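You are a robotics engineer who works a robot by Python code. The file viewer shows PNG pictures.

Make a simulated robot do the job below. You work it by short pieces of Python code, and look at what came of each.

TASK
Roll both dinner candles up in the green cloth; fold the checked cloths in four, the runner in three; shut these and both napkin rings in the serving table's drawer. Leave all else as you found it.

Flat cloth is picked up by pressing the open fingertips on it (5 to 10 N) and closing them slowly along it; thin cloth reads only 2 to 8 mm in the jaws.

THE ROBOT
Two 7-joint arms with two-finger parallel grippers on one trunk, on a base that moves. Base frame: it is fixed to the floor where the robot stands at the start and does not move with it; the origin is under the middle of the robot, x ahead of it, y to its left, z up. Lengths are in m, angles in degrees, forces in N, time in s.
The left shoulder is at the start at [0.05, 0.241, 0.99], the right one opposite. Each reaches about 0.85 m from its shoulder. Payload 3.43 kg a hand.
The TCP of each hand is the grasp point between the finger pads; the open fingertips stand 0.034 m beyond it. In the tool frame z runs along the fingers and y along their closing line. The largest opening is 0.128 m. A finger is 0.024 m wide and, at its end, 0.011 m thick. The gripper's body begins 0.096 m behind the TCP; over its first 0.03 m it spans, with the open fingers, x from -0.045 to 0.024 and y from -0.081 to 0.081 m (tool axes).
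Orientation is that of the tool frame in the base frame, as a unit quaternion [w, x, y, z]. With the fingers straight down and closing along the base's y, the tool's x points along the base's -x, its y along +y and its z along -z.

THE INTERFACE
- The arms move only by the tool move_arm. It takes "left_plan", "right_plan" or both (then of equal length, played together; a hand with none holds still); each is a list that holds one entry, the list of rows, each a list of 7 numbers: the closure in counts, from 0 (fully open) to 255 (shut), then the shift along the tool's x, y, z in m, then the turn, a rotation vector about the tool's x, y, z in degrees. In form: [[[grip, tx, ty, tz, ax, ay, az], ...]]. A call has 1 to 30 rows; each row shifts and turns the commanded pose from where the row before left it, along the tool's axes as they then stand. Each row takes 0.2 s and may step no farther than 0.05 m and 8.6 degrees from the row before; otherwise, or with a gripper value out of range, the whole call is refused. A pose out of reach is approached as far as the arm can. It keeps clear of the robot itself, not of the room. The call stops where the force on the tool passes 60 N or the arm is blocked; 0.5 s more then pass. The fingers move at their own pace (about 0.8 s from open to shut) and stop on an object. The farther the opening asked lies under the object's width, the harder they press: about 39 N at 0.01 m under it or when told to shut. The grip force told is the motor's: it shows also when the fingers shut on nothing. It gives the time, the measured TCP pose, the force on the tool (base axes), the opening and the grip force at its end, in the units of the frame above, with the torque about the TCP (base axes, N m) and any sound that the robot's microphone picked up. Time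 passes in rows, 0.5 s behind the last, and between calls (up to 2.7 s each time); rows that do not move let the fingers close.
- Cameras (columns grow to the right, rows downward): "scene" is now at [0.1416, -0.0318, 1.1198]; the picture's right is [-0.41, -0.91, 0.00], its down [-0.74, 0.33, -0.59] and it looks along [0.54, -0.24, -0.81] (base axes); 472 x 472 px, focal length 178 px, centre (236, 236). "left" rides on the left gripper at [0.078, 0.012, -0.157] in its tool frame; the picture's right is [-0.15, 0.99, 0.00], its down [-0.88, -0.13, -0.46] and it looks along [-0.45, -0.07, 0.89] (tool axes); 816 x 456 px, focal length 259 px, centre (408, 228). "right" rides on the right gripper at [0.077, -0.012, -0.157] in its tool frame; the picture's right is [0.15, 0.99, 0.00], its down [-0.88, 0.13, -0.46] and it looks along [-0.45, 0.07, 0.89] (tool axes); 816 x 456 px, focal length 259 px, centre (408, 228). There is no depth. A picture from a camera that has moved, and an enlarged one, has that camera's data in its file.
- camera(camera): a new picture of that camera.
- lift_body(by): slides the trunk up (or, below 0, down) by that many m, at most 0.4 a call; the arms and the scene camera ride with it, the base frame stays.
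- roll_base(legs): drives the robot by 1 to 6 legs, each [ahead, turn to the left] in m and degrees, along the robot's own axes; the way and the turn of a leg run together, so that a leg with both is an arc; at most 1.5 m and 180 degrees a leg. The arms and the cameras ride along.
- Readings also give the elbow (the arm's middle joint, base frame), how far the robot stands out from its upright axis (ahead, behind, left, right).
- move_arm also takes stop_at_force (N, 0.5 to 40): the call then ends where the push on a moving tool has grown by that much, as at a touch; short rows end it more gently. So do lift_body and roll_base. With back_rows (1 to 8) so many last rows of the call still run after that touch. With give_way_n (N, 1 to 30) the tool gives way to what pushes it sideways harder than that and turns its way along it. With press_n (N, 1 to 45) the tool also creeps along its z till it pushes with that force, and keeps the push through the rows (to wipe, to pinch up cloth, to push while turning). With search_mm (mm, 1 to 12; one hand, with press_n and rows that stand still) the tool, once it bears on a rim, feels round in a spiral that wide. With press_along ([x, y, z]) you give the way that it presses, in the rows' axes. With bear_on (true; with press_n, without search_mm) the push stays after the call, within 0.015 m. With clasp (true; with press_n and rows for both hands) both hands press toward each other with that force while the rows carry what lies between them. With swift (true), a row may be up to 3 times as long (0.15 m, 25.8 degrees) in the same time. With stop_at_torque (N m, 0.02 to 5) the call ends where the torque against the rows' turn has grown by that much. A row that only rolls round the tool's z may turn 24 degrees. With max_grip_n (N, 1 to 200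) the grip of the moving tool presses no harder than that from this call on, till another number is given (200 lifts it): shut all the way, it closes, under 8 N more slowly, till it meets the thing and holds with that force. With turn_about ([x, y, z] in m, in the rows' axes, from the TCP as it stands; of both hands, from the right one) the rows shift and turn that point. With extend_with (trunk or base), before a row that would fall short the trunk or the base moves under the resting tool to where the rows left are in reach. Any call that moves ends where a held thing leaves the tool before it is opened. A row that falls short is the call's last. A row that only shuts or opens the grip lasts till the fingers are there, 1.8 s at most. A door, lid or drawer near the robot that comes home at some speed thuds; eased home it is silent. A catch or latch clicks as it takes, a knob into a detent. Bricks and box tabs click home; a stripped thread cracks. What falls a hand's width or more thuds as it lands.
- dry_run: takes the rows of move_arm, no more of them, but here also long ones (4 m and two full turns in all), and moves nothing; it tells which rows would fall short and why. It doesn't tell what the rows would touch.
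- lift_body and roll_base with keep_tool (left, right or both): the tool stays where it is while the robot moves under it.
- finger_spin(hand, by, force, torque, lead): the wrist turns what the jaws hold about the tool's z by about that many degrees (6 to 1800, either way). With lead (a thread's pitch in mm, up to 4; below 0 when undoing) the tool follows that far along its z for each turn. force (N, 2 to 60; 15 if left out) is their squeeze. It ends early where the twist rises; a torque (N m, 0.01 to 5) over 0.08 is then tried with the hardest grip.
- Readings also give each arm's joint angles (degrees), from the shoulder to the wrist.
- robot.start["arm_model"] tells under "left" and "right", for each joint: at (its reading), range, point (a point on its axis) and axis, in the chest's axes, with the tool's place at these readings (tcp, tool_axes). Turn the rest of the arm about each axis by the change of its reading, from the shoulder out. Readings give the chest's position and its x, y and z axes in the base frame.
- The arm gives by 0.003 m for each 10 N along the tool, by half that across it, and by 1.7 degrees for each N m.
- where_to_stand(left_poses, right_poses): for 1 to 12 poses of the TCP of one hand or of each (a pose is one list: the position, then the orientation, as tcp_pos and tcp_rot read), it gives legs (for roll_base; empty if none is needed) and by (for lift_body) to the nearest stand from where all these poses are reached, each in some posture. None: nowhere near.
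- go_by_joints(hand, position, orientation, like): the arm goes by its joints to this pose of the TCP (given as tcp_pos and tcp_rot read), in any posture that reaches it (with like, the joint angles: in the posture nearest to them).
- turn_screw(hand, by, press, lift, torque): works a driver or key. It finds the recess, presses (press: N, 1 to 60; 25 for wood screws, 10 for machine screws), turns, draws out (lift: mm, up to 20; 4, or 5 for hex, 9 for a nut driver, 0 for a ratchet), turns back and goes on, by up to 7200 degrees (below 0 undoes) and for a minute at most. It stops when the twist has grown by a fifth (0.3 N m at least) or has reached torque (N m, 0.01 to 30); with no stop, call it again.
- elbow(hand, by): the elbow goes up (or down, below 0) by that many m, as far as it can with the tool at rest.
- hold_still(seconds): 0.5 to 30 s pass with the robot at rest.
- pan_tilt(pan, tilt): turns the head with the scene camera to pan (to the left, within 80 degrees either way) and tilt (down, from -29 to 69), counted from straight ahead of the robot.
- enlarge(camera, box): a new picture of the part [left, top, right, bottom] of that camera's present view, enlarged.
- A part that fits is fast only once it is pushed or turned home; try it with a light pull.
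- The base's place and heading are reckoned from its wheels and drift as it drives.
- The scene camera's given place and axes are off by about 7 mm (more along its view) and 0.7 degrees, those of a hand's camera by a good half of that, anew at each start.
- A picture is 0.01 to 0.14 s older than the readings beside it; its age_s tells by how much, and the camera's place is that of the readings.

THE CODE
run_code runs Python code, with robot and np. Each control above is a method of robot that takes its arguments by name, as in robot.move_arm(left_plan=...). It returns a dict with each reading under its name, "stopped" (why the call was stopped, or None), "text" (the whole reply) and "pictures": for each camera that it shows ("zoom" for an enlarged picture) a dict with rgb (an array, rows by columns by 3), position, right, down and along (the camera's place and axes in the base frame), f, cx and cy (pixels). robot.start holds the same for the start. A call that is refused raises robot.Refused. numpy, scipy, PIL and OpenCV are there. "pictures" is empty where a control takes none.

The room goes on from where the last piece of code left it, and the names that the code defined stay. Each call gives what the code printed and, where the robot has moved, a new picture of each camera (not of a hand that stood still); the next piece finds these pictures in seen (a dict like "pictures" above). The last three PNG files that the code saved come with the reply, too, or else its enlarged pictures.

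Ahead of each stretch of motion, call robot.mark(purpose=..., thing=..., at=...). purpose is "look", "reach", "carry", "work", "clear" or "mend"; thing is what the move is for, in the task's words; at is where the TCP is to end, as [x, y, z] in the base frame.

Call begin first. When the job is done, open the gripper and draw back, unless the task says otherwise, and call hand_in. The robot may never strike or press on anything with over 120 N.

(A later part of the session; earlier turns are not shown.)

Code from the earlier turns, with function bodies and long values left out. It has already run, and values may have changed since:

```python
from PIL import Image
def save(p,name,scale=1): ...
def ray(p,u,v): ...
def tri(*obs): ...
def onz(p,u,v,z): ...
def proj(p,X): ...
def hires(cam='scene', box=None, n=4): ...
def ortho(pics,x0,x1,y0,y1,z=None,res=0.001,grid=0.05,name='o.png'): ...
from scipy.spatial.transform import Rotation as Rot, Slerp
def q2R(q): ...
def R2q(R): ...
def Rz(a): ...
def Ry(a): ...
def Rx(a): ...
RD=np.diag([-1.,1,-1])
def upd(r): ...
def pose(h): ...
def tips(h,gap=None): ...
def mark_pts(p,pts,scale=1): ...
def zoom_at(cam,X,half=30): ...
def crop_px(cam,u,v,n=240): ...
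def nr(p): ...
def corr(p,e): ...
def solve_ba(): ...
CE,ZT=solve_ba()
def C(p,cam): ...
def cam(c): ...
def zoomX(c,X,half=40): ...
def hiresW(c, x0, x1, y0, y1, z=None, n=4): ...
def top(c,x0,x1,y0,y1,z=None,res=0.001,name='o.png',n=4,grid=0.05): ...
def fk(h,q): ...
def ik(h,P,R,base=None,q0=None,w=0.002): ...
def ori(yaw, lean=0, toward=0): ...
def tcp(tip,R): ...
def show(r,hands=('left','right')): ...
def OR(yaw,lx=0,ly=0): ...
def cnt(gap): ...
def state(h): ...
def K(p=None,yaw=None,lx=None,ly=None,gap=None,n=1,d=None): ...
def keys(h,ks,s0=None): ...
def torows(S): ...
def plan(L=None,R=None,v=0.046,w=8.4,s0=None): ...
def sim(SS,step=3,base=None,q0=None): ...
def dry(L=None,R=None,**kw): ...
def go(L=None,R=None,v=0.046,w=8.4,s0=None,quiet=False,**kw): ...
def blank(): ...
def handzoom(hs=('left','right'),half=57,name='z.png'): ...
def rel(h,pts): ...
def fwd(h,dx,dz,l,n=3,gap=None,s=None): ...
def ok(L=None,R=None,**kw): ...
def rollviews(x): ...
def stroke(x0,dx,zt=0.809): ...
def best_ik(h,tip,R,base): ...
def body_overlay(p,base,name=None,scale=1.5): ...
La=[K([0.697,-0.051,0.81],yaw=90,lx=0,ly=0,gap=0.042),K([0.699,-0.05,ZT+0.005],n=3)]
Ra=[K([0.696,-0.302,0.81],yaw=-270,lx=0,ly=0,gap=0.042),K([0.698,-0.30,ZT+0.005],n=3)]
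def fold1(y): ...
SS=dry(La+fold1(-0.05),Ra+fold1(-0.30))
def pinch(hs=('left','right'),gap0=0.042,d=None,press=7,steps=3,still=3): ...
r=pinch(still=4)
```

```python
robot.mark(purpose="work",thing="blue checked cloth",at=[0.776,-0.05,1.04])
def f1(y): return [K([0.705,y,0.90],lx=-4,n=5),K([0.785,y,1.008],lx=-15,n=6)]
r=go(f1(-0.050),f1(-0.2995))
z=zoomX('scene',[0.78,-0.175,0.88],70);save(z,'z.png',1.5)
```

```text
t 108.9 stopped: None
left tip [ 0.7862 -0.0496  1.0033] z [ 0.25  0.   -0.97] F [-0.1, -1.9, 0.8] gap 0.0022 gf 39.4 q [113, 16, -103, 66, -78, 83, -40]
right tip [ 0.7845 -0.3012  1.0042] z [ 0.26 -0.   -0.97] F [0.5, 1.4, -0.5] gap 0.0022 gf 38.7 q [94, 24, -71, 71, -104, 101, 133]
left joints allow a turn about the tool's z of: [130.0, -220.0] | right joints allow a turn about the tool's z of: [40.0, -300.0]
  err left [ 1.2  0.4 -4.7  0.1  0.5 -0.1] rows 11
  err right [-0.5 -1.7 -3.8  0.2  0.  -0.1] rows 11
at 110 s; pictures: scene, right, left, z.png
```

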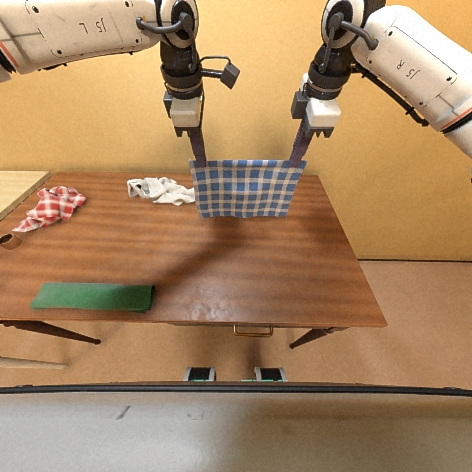

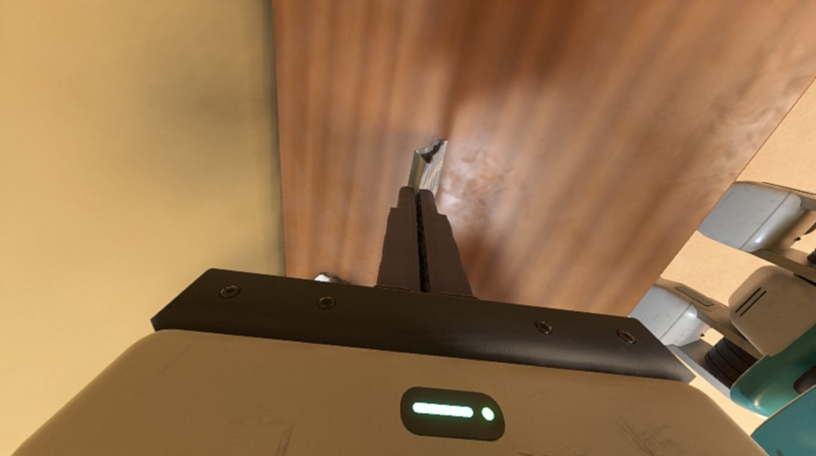

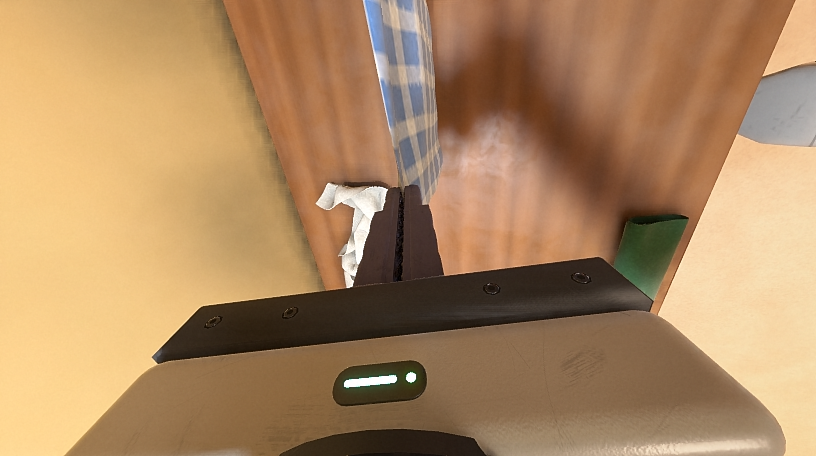

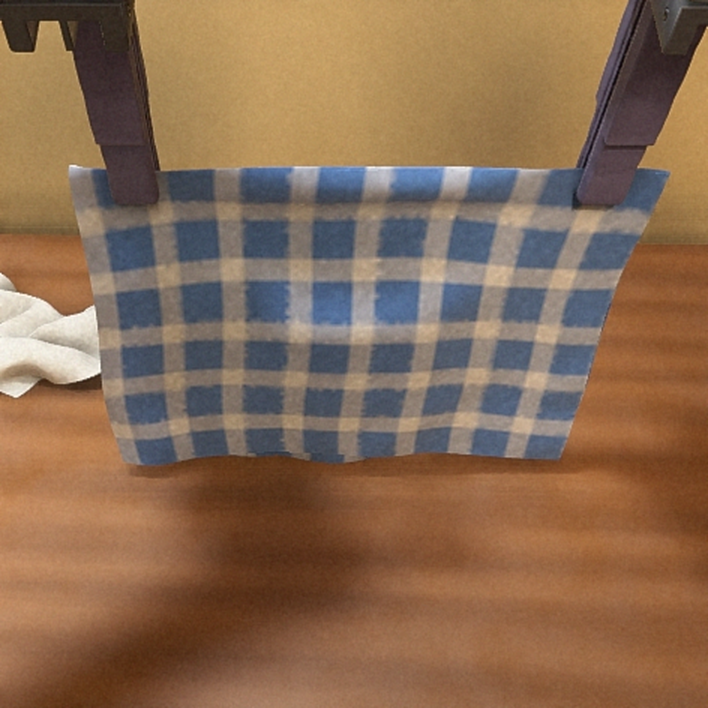

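```python
robot.mark(purpose="work",thing="blue checked cloth",at=[0.56,-0.05,0.825])
def f2(y): return [K([0.760,y,0.985],lx=-16,n=3),K([0.668,y,0.888],lx=-19,n=6),K([0.572,y,0.793],lx=-21,n=7),K(gap=0.036,n=1)]
La,Ra=f2(-0.0505),f2(-0.2995)
if ok(La,Ra): r=go(La,Ra)
handzoom(half=100)
```

```text
t 115.7 stopped: None
left tip [ 0.5722 -0.0502  0.7925] z [ 0.35 -0.   -0.93] F [0.0, 0.9, 0.2] gap 0.0363 gf 0.0 q [102, 26, -119, 128, -118, 70, 20]
right tip [ 0.5731 -0.2979  0.792 ] z [ 0.36  0.   -0.93] F [0.2, -0.3, 0.3] gap 0.0363 gf 0.0 q [64, 47, -82, 133, -132, 91, 172]
left joints allow a turn about the tool's z of: [210.0, -190.0] | right joints allow a turn about the tool's z of: [30.0, -360.0]
  err left [ 0.2  0.3 -0.5  0.3  0.2  0.1] rows 17
  err right [ 1.1  1.6 -1.  -0.2 -0.1 -0.2] rows 17
at 116 s; pictures: scene, right, left, z.png
```

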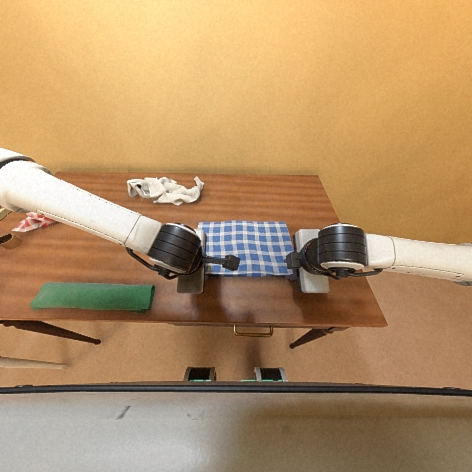

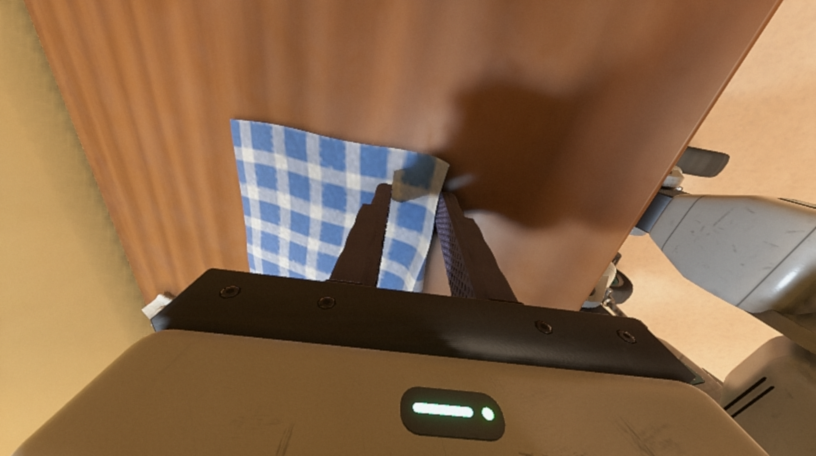

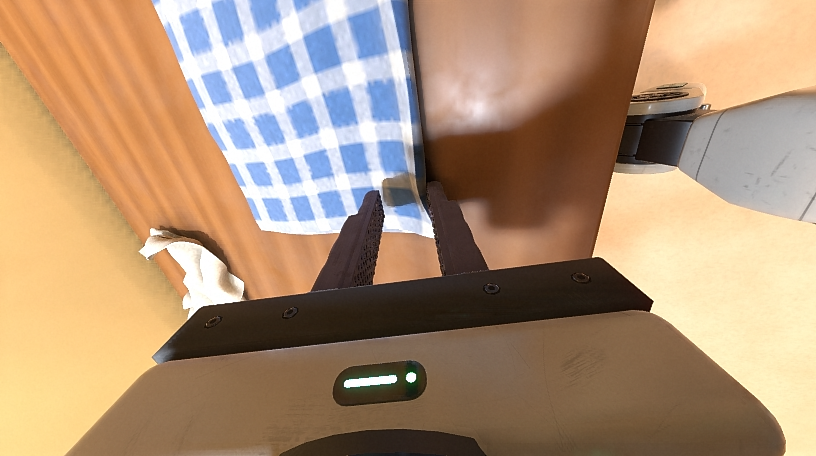

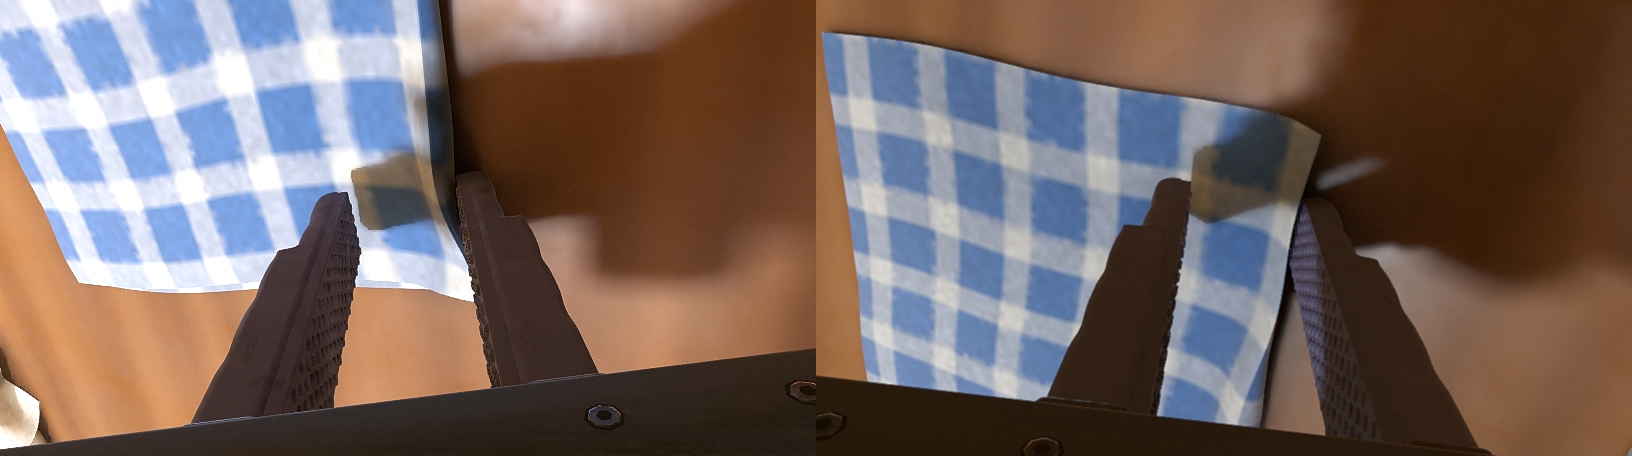

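```python
ps=hiresW('scene',0.52,0.82,-0.37,0.02);pl=hiresW('left',0.52,0.82,-0.2,0.02,n=2);pr=hiresW('right',0.52,0.82,-0.37,-0.2,n=2)
ortho(ps,0.5,0.84,-0.38,0.03,z=0.783,res=0.0008,name='o1.png');ortho(pl,0.5,0.84,-0.38,0.03,z=0.783,res=0.0008,name='o2.png');ortho(pr,0.5,0.84,-0.38,0.03,z=0.783,res=0.0008,name='o3.png')
Image.fromarray(np.hstack([np.asarray(Image.open(n)) for n in('o1.png','o2.png','o3.png')])).save('o.png')
import os
for n in('o1.png','o2.png','o3.png'): os.remove(n)
```

```text
at 116 s; pictures: o.png
```

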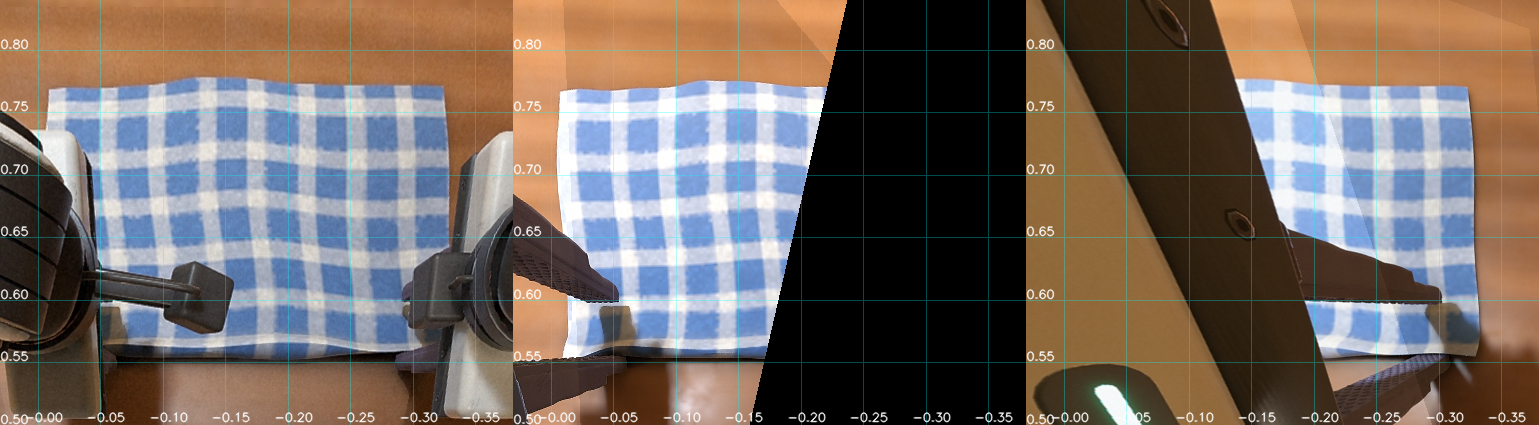

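```python
def dec(R,ref):
    u=-R[:,2];a=np.degrees(np.arccos(np.clip(u[2],-1,1)));n=np.hypot(u[0],u[1])
    lx,ly=(a*u[0]/n,a*u[1]/n) if n>1e-9 else (0,0)
    M=Rot.from_rotvec(np.radians([-ly,lx,0])).as_matrix().T@R@RD.T
    y=np.degrees(np.arctan2(M[1,0],M[0,0]));y+=360*np.round((ref-y)/360)
    return y,lx,ly
def pair(sL,sR,steps,spread=0.0):
    # rigid motion of both hands: steps = (centre xyz, turn about z, roll about the line between the tips, rows)
    c0=(sL[:3]+sR[:3])/2;ax=(sL[:3]-sR[:3]);ax/=np.linalg.norm(ax);out=[[],[]]
    for c,a,ro,n in steps:
        T=Rz(a)@Rot.from_rotvec(ax*np.radians(ro)).as_matrix()
        for i,s in enumerate((sL,sR)):
            p=np.array(c)+T@(s[:3]-c0+ax*spread/2*(1 if i==0 else -1));y,lx,ly=dec(T@OR(*s[3:6]),s[3]+a)
            out[i].append(K(p,yaw=y,lx=lx,ly=ly,n=n))
    return out
def long_dry(L,R,maxrows=30):
    SS,RW,n=plan(L,R);N=int(n.sum())
    idx=np.unique(np.round(np.linspace(0,N,min(N,maxrows)+1)).astype(int));RW={h:torows(S[idx]) for h,S in SS.items()}
    print(n,'idx',idx[1:].tolist());print(robot.dry_run(**{h+'_plan':[x] for h,x in RW.items()})['text']);return SS
La=[K(d=[-0.008,0,0.002],n=1),K(d=[-0.004,0,0.035],lx=-17,n=2),K([0.575,-0.155,0.83],yaw=179,lx=-15,ly=0,gap=0.044),K([0.582,-0.172,ZT+0.010],n=4)]
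Ra=[K(d=[-0.008,0,0.002],n=1),K(d=[0.002,-0.003,0.035],lx=-15,n=2),K([0.745,-0.195,0.83],yaw=-181,lx=0,ly=0,gap=0.044),K([0.745,-0.167,ZT+0.007],n=4)]
sL=keys('left',La)[-1];sR=keys('right',Ra)[-1]
steps=[([0.66,-0.172,0.87],0,0,4),([0.655,-0.20,0.94],-12,0,4),([0.645,-0.27,0.945],-38,0,4),([0.64,-0.35,0.945],-66,0,4),([0.635,-0.39,0.942],-91,0,4),([0.61,-0.39,0.905],-91,-3,3),([0.505,-0.39,0.795],-91,-12,7)]
a,b=pair(sL,sR,steps)
print([ (round(k['lx']),round(k['ly']),round(k['yaw'])) for k in a])
SS=long_dry(La+a,Ra+b);sim(SS,6)
```

```text
[(-15, 0, 179), (-15, 3, 167), (-12, 9, 141), (-6, 14, 113), (0, 15, 88), (-3, 15, 88), (-11, 15, 86)]
[ 1  2 13  4  4  4  4  4  4  3  7] idx [2, 3, 5, 7, 8, 10, 12, 13, 15, 17, 18, 20, 22, 23, 25, 27, 28, 30, 32, 33, 35, 37, 38, 40, 42, 43, 45, 47, 48, 50]
every row is in reach
left 6 [ 0.561 -0.062  0.83 ] [107. -16.   0.] [ 104   26 -112  127 -106   73   31] 0.0 [0.51 0.22 1.19]
left 12 [ 0.569 -0.121  0.83 ] [155. -15.   0.] [  98   16 -105  117 -104   78   78] 0.0 [0.53 0.17 1.17]
left 18 [ 0.579 -0.166  0.81 ] [179. -15.   0.] [  93    9 -103  107 -106   80  101] 0.0 [0.54 0.13 1.14]
left 24 [ 0.578 -0.174  0.871] [179. -15.   0.] [ 98   8 -97 107 -99  85  99] 0.0 [0.53 0.12 1.17]
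left 30 [ 0.576 -0.2    0.945] [155. -13.   6.] [103   9 -88 105 -91  86  71] 0.0 [0.53 0.13 1.2 ]
left 36 [ 0.605 -0.277  0.946] [113.  -6.  14.] [ 98   1 -85  85 -87  82  19] 0.0 [0.53 0.08 1.17]
left 42 [ 0.62  -0.308  0.922] [88. -2. 15.] [ 94  -6 -85  71 -86  81 -14] 0.0 [0.53 0.05 1.15]
left 48 [ 0.541 -0.308  0.831] [87. -9. 15.] [  88   -4  -95   96 -104   72    9] 0.0 [0.53 0.06 1.12]
left 50 [ 0.504 -0.308  0.796] [ 86. -11.  15.] [  85   -6 -100  102 -113   72   19] 0.0 [0.53 0.05 1.1 ]
right 6 [ 0.594 -0.291  0.829] [-253.  -11.   -0.] [  67   41  -70  121 -114   99  146] 0.0 [ 0.45 -0.57  1.04]
right 12 [ 0.706 -0.233  0.83 ] [-205.   -3.   -0.] [  77   20  -75   80 -107   95   82] 0.0 [ 0.51 -0.47  1.07]
right 18 [ 0.745 -0.177  0.808] [-181.    0.    0.] [  79    4  -78   53 -105   92   48] 0.0 [ 0.53 -0.38  1.07]
right 24 [ 0.742 -0.17   0.868] [-181.    0.    0.] [  84    3  -76   54 -103   98   50] 0.0 [ 0.53 -0.38  1.1 ]
right 30 [ 0.725 -0.261  0.942] [-205.    0.    0.] [ 89  18 -71  69 -98 107  74] 0.0 [ 0.52 -0.46  1.13]
right 36 [ 0.675 -0.423  0.943] [-247.    0.    0.] [ 84  46 -65  88 -95 110 107] 0.0 [ 0.45 -0.59  1.11]
right 42 [ 0.62  -0.472  0.919] [-272.   -2.   -0.] [ 78  61 -63 104 -93 105 132] 0.0 [ 0.38 -0.64  1.1 ]
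right 48 [ 0.543 -0.472  0.828] [-272.   -9.   -0.] [  63   80  -69  130 -104   83  141] 0.0 [ 0.28 -0.68  1.1 ]
right 50 [ 0.506 -0.472  0.794] [-272.  -12.   -0.] [  57   87  -74  138 -113   72  145] 0.0 [ 0.25 -0.69  1.11]
at 116 s; pictures: scene
```

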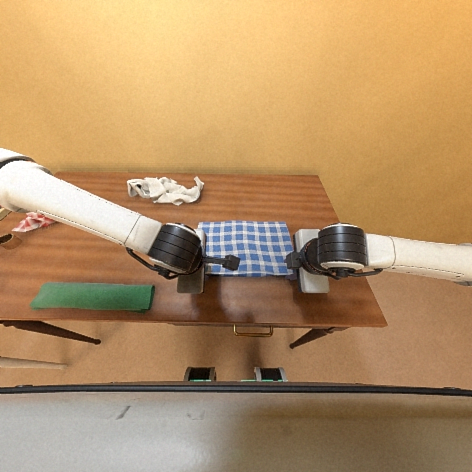

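```python
robot.mark(purpose="reach",thing="blue checked cloth",at=[0.745,-0.167,0.817])
r=go(La,Ra)
handzoom(half=110,name='z0.png')
```

```text
t 120.2 stopped: None
left tip [ 0.5813 -0.1721  0.7888] z [ 0.27  0.   -0.96] F [0.9, 0.8, -0.2] gap 0.0451 gf 0.1 q [92, 6, -107, 105, -107, 77, 102]
right tip [ 0.745  -0.1675  0.7857] z [-0.  0. -1.] F [1.2, 0.2, -0.7] gap 0.0451 gf 0.1 q [79, 2, -82, 50, -104, 89, 48]
left joints allow a turn about the tool's z of: [270.0, -100.0] | right joints allow a turn about the tool's z of: [130.0, -220.0]
  err left [-0.7 -0.1 -0.2 -0.3 -0.4 -0.3] rows 20
  err right [ 0.  -0.5 -0.3 -0.1  0.1 -0. ] rows 20
at 120 s; pictures: scene, right, left, z0.png
```

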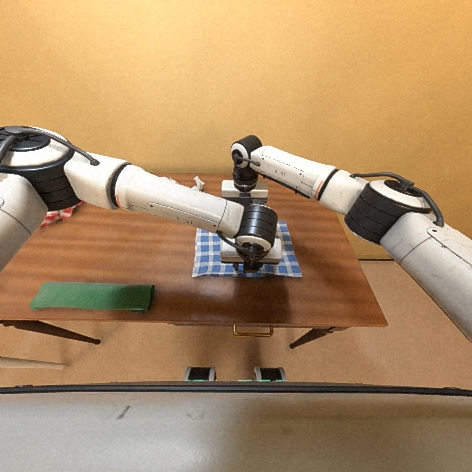

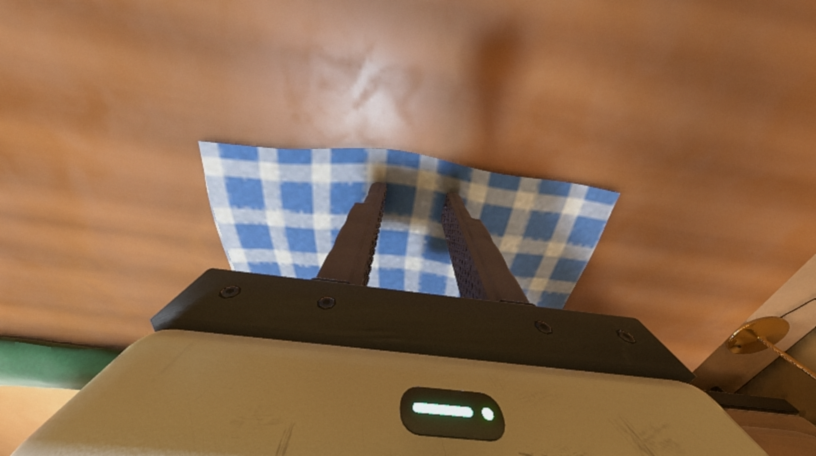

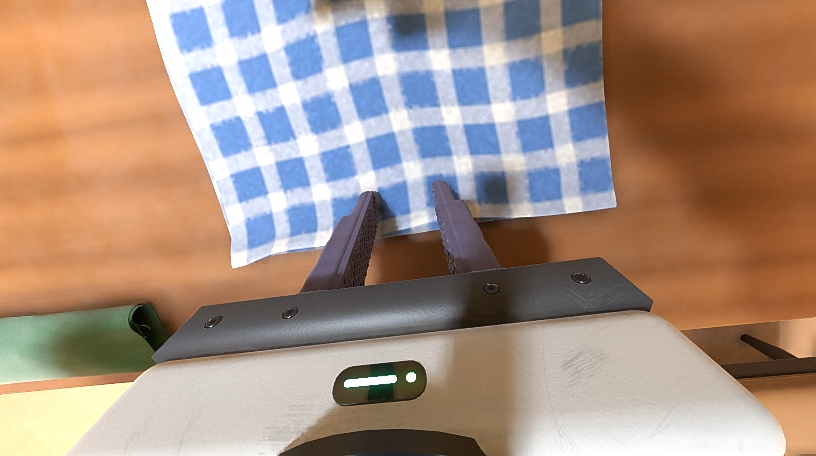

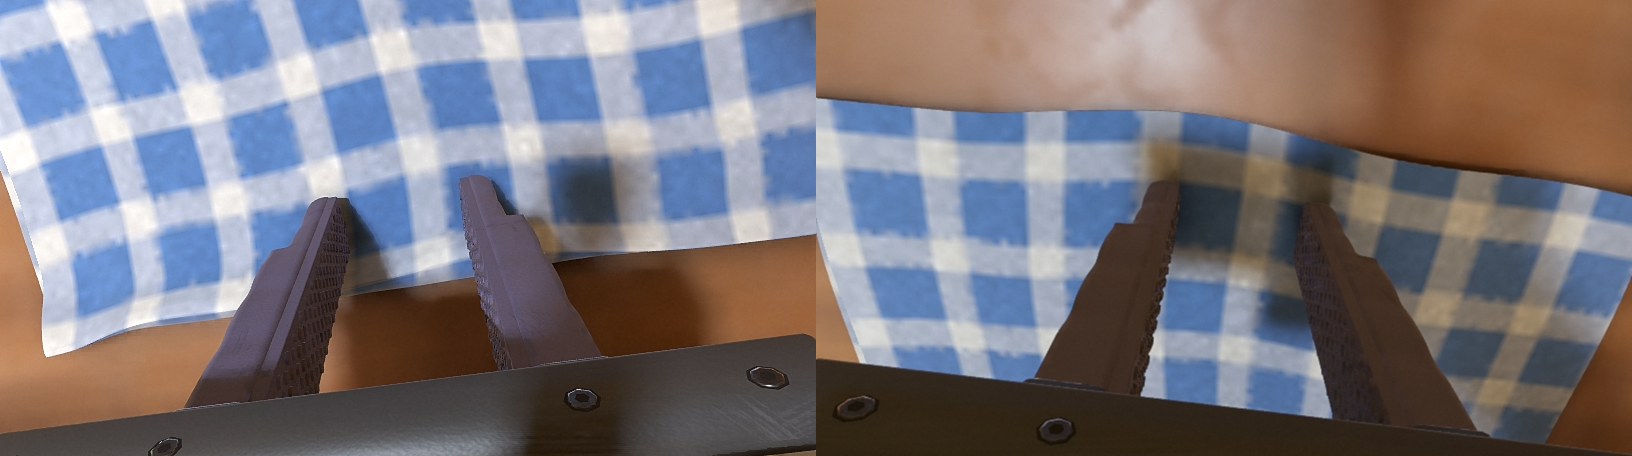

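```python
robot.mark(purpose="work",thing="blue checked cloth",at=[0.745,-0.167,0.817])
r=pinch(still=4)
handzoom(half=110)
```

```text
t 128.6 stopped: None
left tip [ 0.5832 -0.1729  0.785 ] z [ 0.27  0.   -0.96] F [0.8, -0.1, 7.5] gap 0.0022 gf 8.8 q [92, 6, -107, 104, -108, 76, 102]
right tip [ 0.7456 -0.1669  0.7823] z [ 0.01 -0.   -1.  ] F [1.9, 0.0, 6.6] gap 0.0022 gf 39.1 q [78, 2, -82, 50, -104, 88, 48]
left joints allow a turn about the tool's z of: [270.0, -100.0] | right joints allow a turn about the tool's z of: [130.0, -220.0]
  err left [ 1.8 -0.7 -3.9 -0.1 -0.2  0.2] rows 8
  err right [ 0.5  0.6 -3.4  0.  -0.6  0. ] rows 8
at 129 s; pictures: scene, right, left, z.png
```

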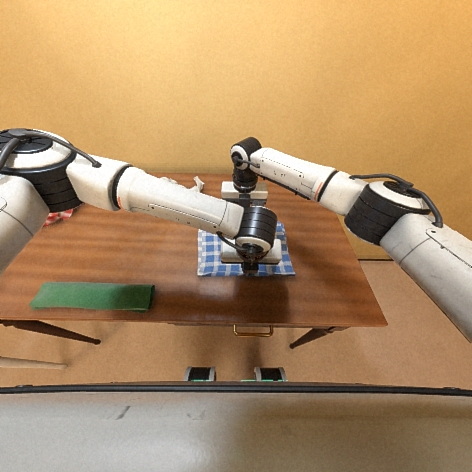

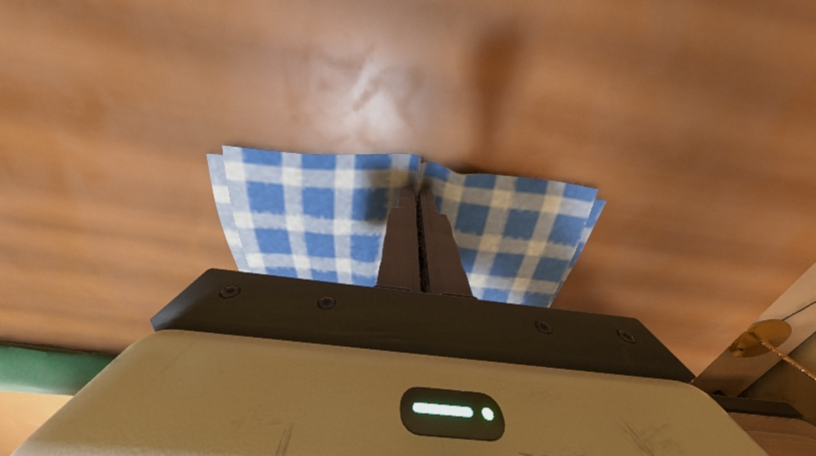

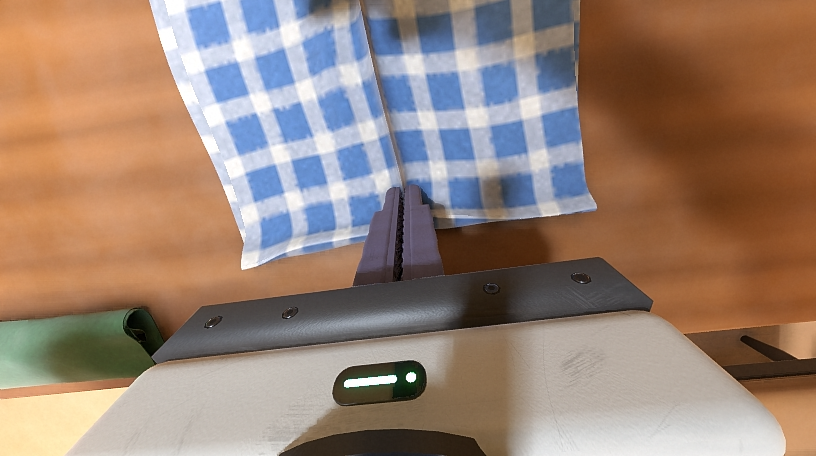

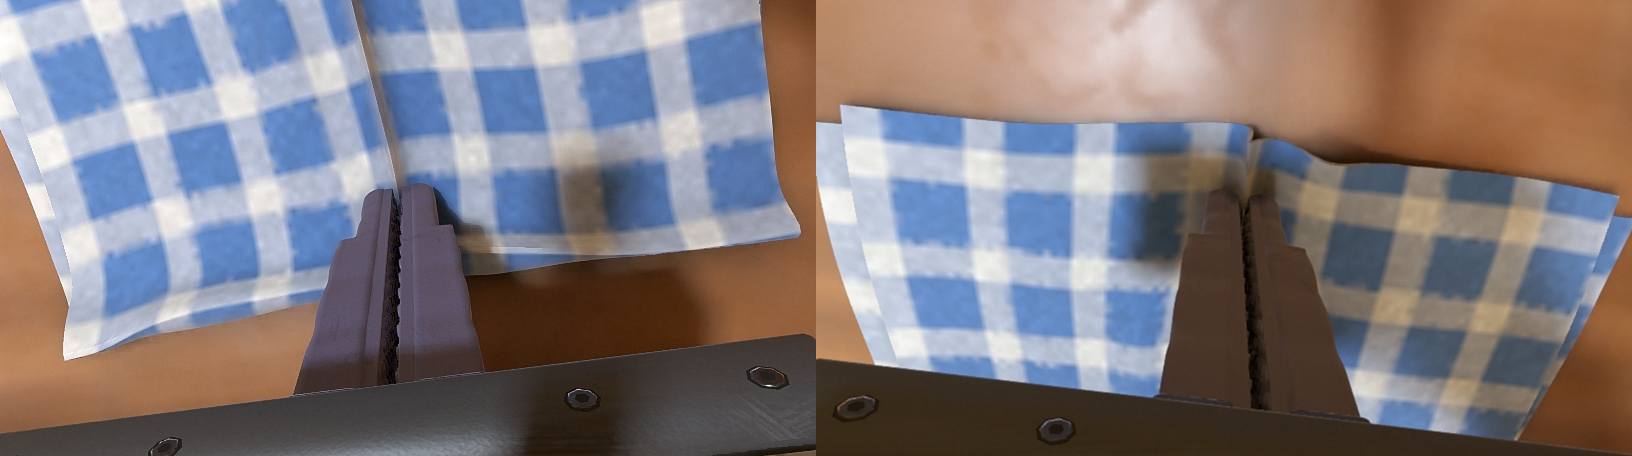

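```python
a=zoomX('right',[0.765,-0.175,0.79],38)['rgb'];b=zoomX('scene',[0.56,-0.172,0.785],20)['rgb']
Image.fromarray(np.hstack([a,b[:456]]).astype(np.uint8)).save('z.png')
```

```text
at 129 s; pictures: z.png
```

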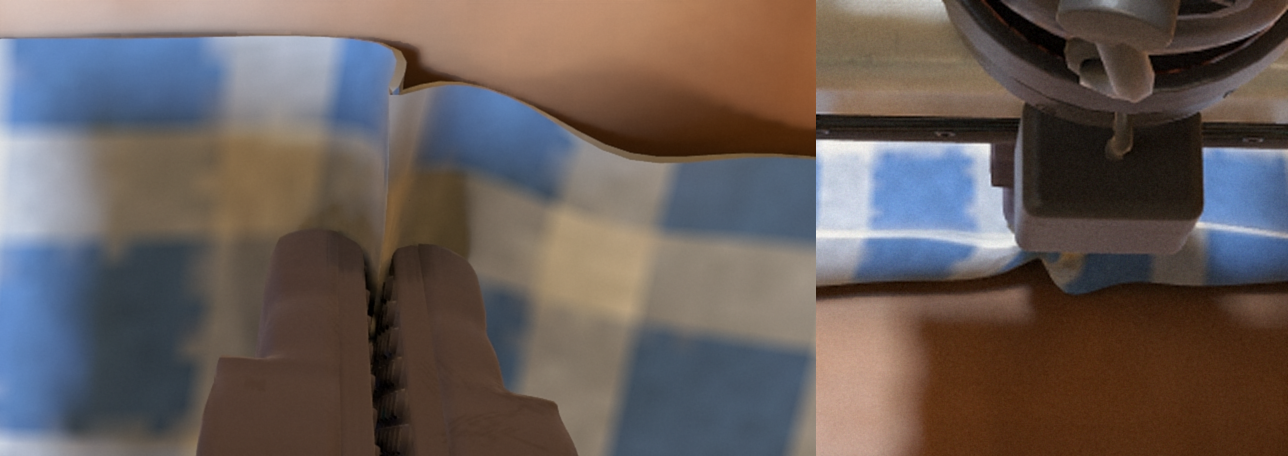

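```python
robot.mark(purpose="mend",thing="blue checked cloth",at=[0.732,-0.167,0.817])
k=[K(d=[0,0,0.008],n=1),K(d=[-0.014,0,0.0],n=3)]
r=go(k,k)
handzoom(half=110)
```

```text
t 129.9 stopped: None
left tip [ 0.5694 -0.1717  0.7901] z [ 0.27  0.   -0.96] F [1.7, 0.4, 0.7] gap 0.0022 gf 8.4 q [92, 6, -106, 107, -108, 78, 104]
right tip [ 0.7314 -0.1672  0.7854] z [ 0. -0. -1.] F [0.6, -0.3, -0.1] gap 0.0022 gf 38.8 q [78, 4, -82, 56, -104, 89, 52]
left joints allow a turn about the tool's z of: [280.0, -90.0] | right joints allow a turn about the tool's z of: [120.0, -220.0]
  err left [ 0.2  1.2 -2.8  0.   0.1 -0.1] rows 4
  err right [-0.2 -0.3 -4.9  0.   0.3 -0. ] rows 4
at 130 s; pictures: scene, right, left, z.png
```

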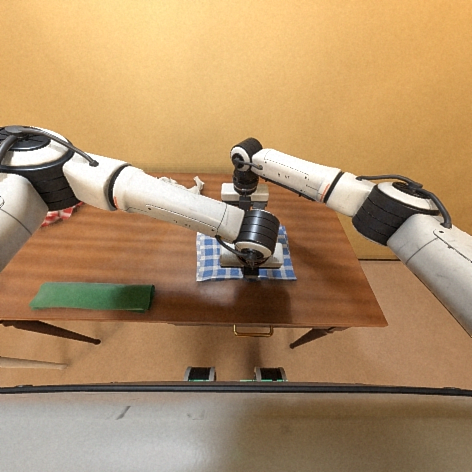

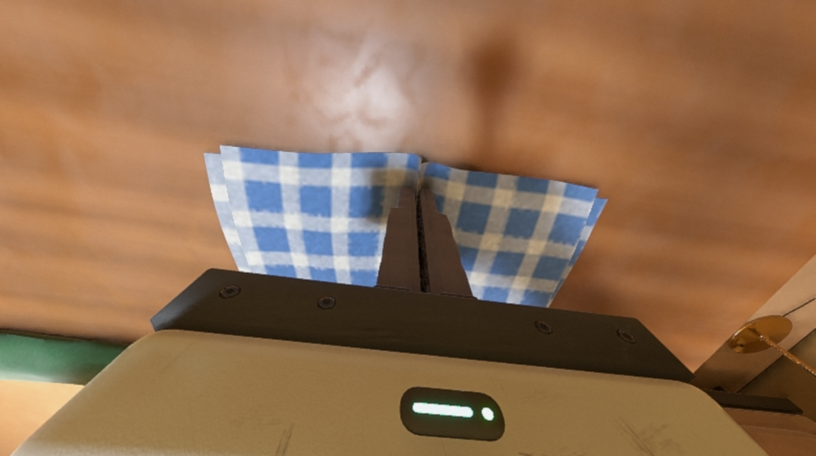

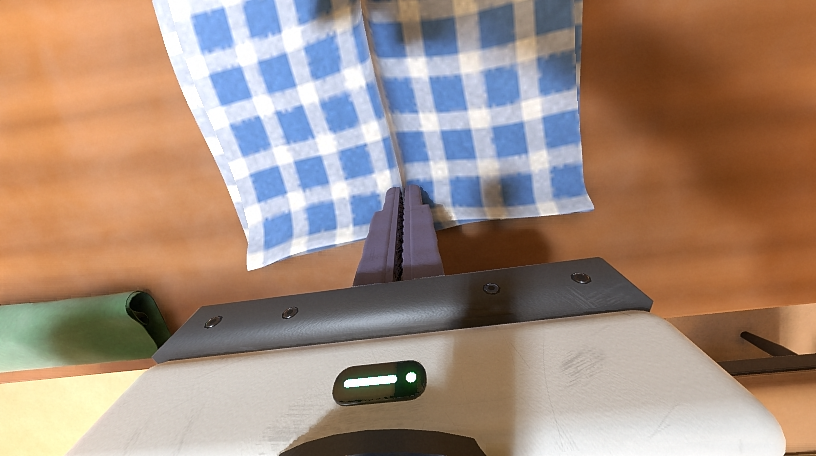

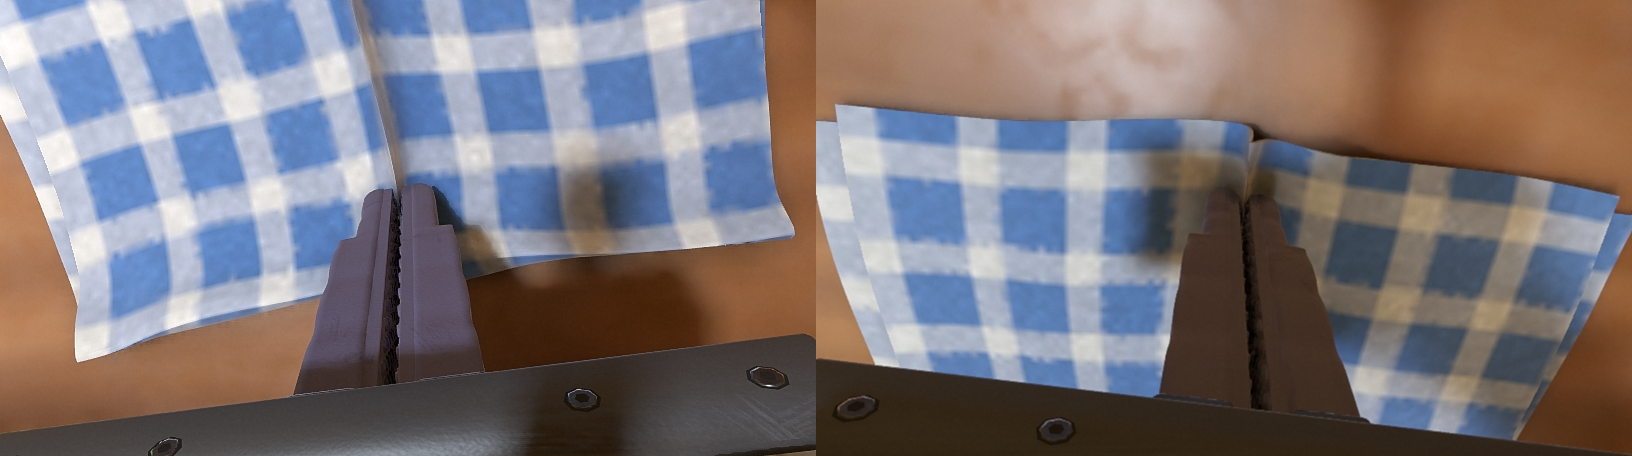

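```python
robot.mark(purpose="work",thing="blue checked cloth",at=[0.732,-0.167,0.86])
k=[K(d=[0,0,0.04],n=4)]
r=go(k,k)
handzoom(half=110)
```

```text
t 131.1 stopped: None
left tip [ 0.5698 -0.1717  0.8295] z [ 0.27  0.   -0.96] F [-0.8, 1.4, -0.9] gap 0.0022 gf 7.6 q [96, 7, -102, 108, -103, 81, 103]
right tip [ 0.7312 -0.1675  0.8258] z [ 0. -0. -1.] F [-0.1, 0.2, -1.2] gap 0.0022 gf 39.0 q [82, 5, -80, 58, -102, 93, 52]
left joints allow a turn about the tool's z of: [270.0, -70.0] | right joints allow a turn about the tool's z of: [120.0, -220.0]
  err left [ 0.4  0.  -0.6  0.   0.1 -0. ] rows 4
  err right [-0.1 -0.3  0.4  0.  -0.1  0. ] rows 4
at 131 s; pictures: scene, right, left, z.png
```

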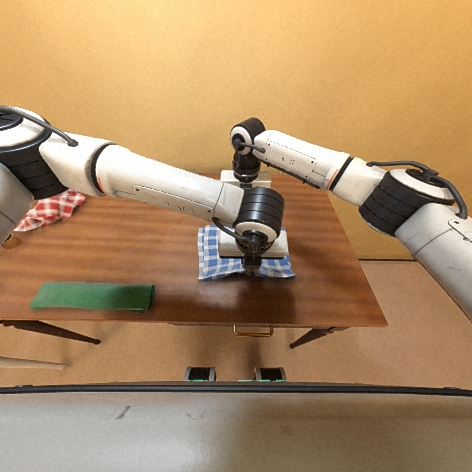

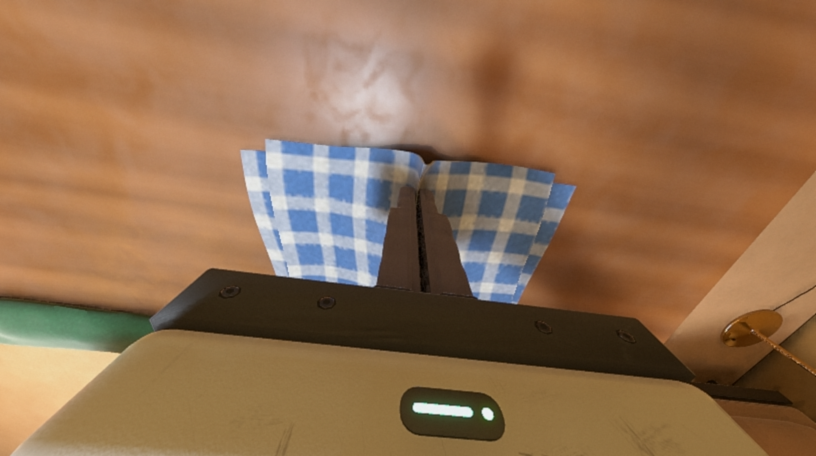

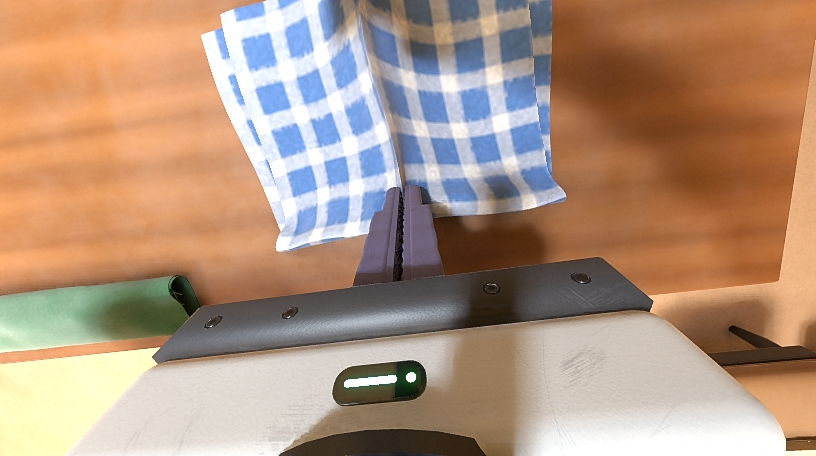

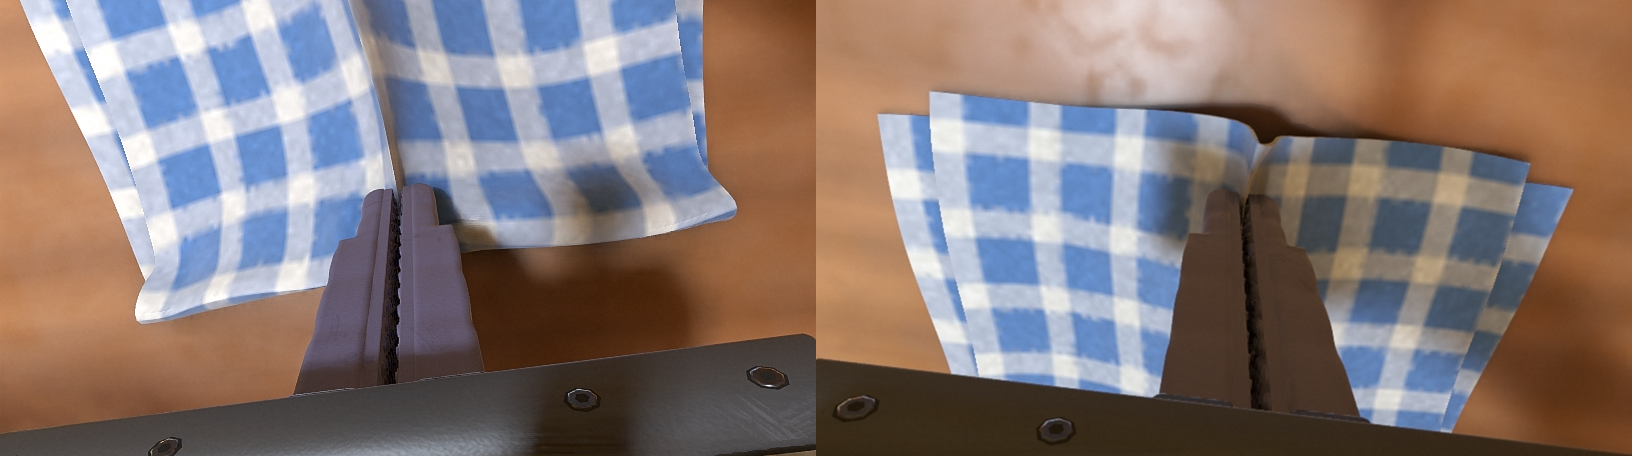

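```python
P=cam('right')
for nm,(u,v) in dict(lowL=(241,151),lowR=(576,186),topL=(266,139),topR=(553,173)).items(): print(nm,onz(P,u,v,0.781).round(4))
a=zoomX('right',[0.755,-0.167,0.80],50)['rgb'];b=zoomX('scene',[0.555,-0.172,0.80],36)['rgb']
Image.fromarray(np.hstack([a,b[:456]]).astype(np.uint8)).save('z.png')
```

```text
lowL [ 0.741  -0.0121  0.781 ]
lowR [ 0.7485 -0.316   0.781 ]
topL [ 0.7541 -0.0351  0.781 ]
topR [ 0.7575 -0.2901  0.781 ]
at 131 s; pictures: z.png
```

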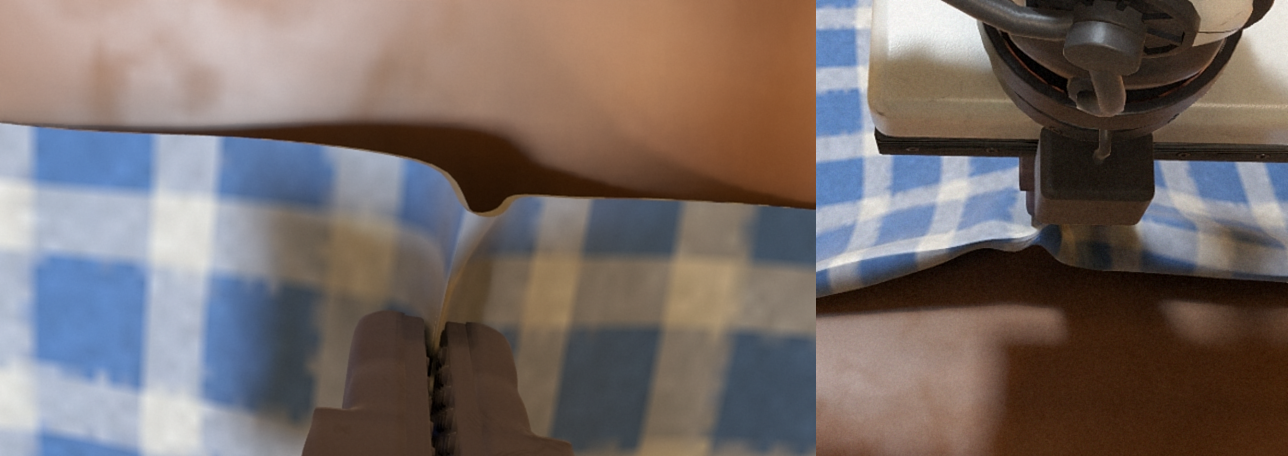

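```python
robot.mark(purpose="mend",thing="blue checked cloth",at=[0.695,-0.167,0.83])
La=[K(d=[0,0,-0.022],lx=-24,n=6)]
Ra=[K(d=[-0.042,0,-0.034],lx=10,n=6)]
if ok(La,Ra): r=go(La,Ra)
handzoom(half=110)
```

```text
t 132.8 stopped: None
left tip [ 0.5694 -0.1725  0.8071] z [ 0.41 -0.   -0.91] F [0.1, 0.9, 1.5] gap 0.0022 gf 8.0 q [95, 4, -108, 113, -115, 81, 114]
right tip [ 0.6892 -0.1672  0.7922] z [-0.18  0.   -0.98] F [-0.6, 0.6, -0.4] gap 0.0022 gf 39.8 q [78, 3, -80, 54, -97, 96, 50]
left joints allow a turn about the tool's z of: [290.0, -90.0] | right joints allow a turn about the tool's z of: [120.0, -220.0]
  err left [-0.5 -0.8 -0.4 -0.   0.1  0.2] rows 6
  err right [-0.1  0.3  0.4 -0.   0.2 -0.1] rows 6
at 133 s; pictures: scene, right, left, z.png
```

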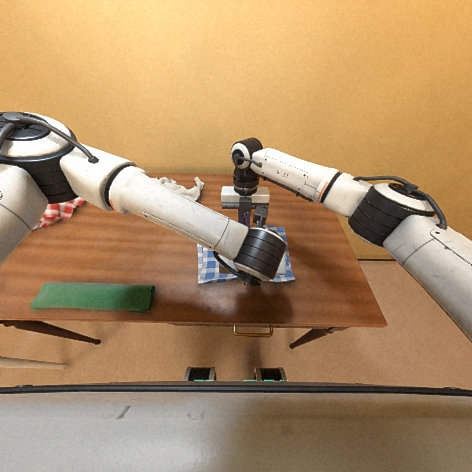

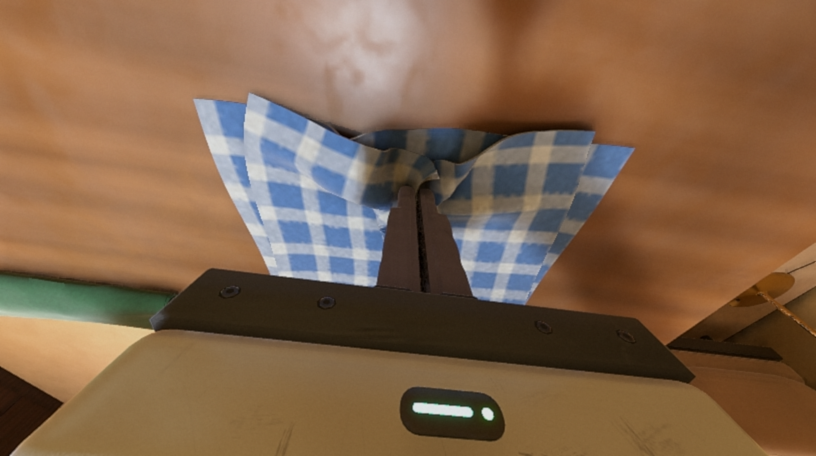

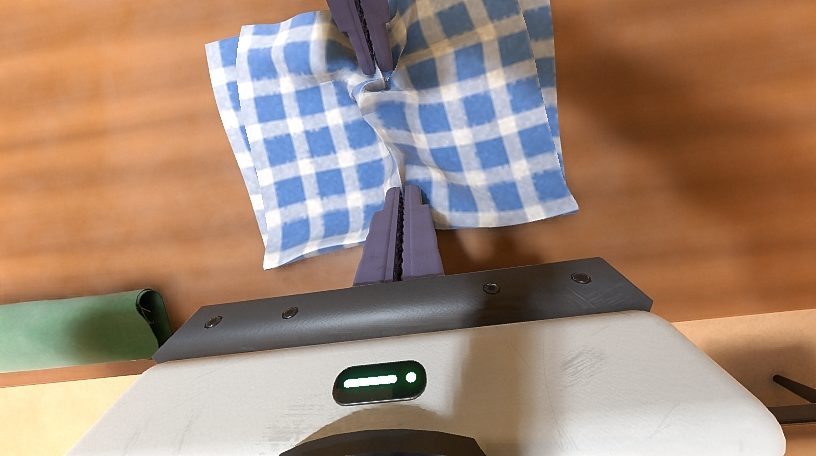

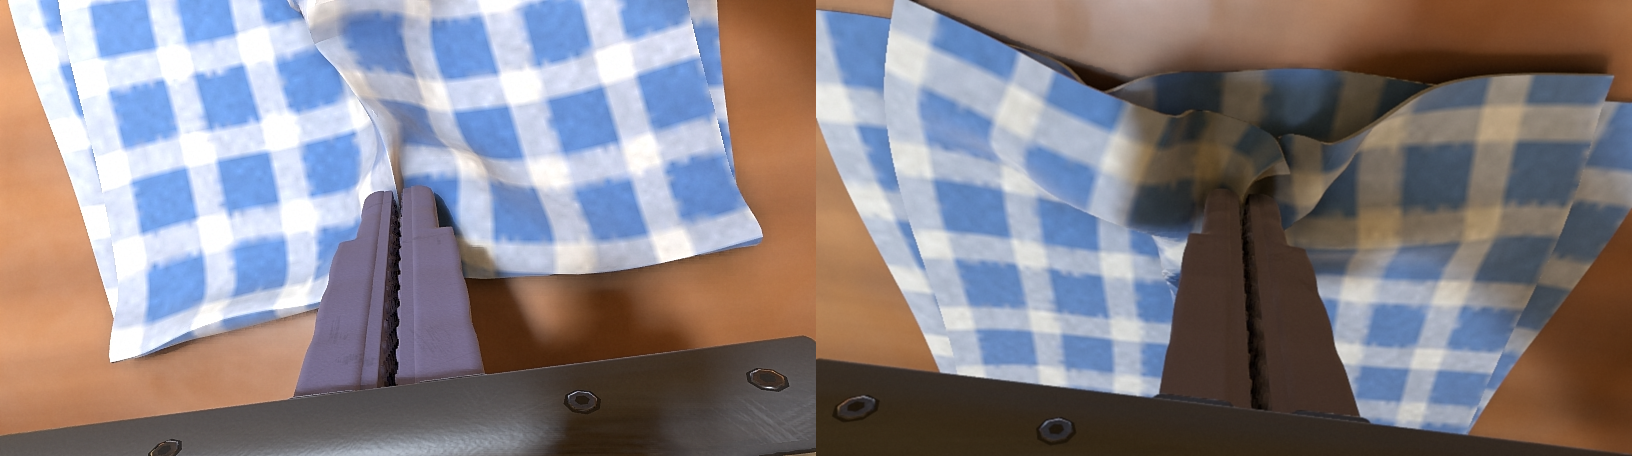

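```python
P=cam('right')
for nm,(u,v) in dict(lowL=(194,99),lowR=(634,148),mid=(440,128),topmid=(430,160)).items(): print(nm,onz(P,u,v,0.781).round(4))
Ra=[K(gap=0.03,n=1),K(d=[0.004,0.002,0.03],lx=4,n=3),K([0.742,-0.158,0.815],lx=-4,gap=0.038,n=3)]
if ok(None,Ra): r=go(None,Ra)
top('right',0.68,0.78,-0.33,0.0,name='o1.png',z=0.781,res=0.0004,grid=0.02);
```

```text
lowL [ 0.7396 -0.0129  0.781 ]
lowR [ 0.7476 -0.3125  0.781 ]
mid [ 0.7429 -0.1758  0.781 ]
topmid [ 0.7194 -0.1731  0.781 ]
t 135.2 stopped: None
right tip [ 0.7415 -0.158   0.8148] z [ 0.07 -0.   -1.  ] F [-1.6, 0.1, -0.2] gap 0.0381 gf 0.0 q [81, 4, -82, 59, -105, 89, 54]
right joints allow a turn about the tool's z of: [120.0, -220.0]
  err right [-0.5 -0.  -0.2  0.   0.2  0.1] rows 7
at 135 s; pictures: scene, right, o1.png
```

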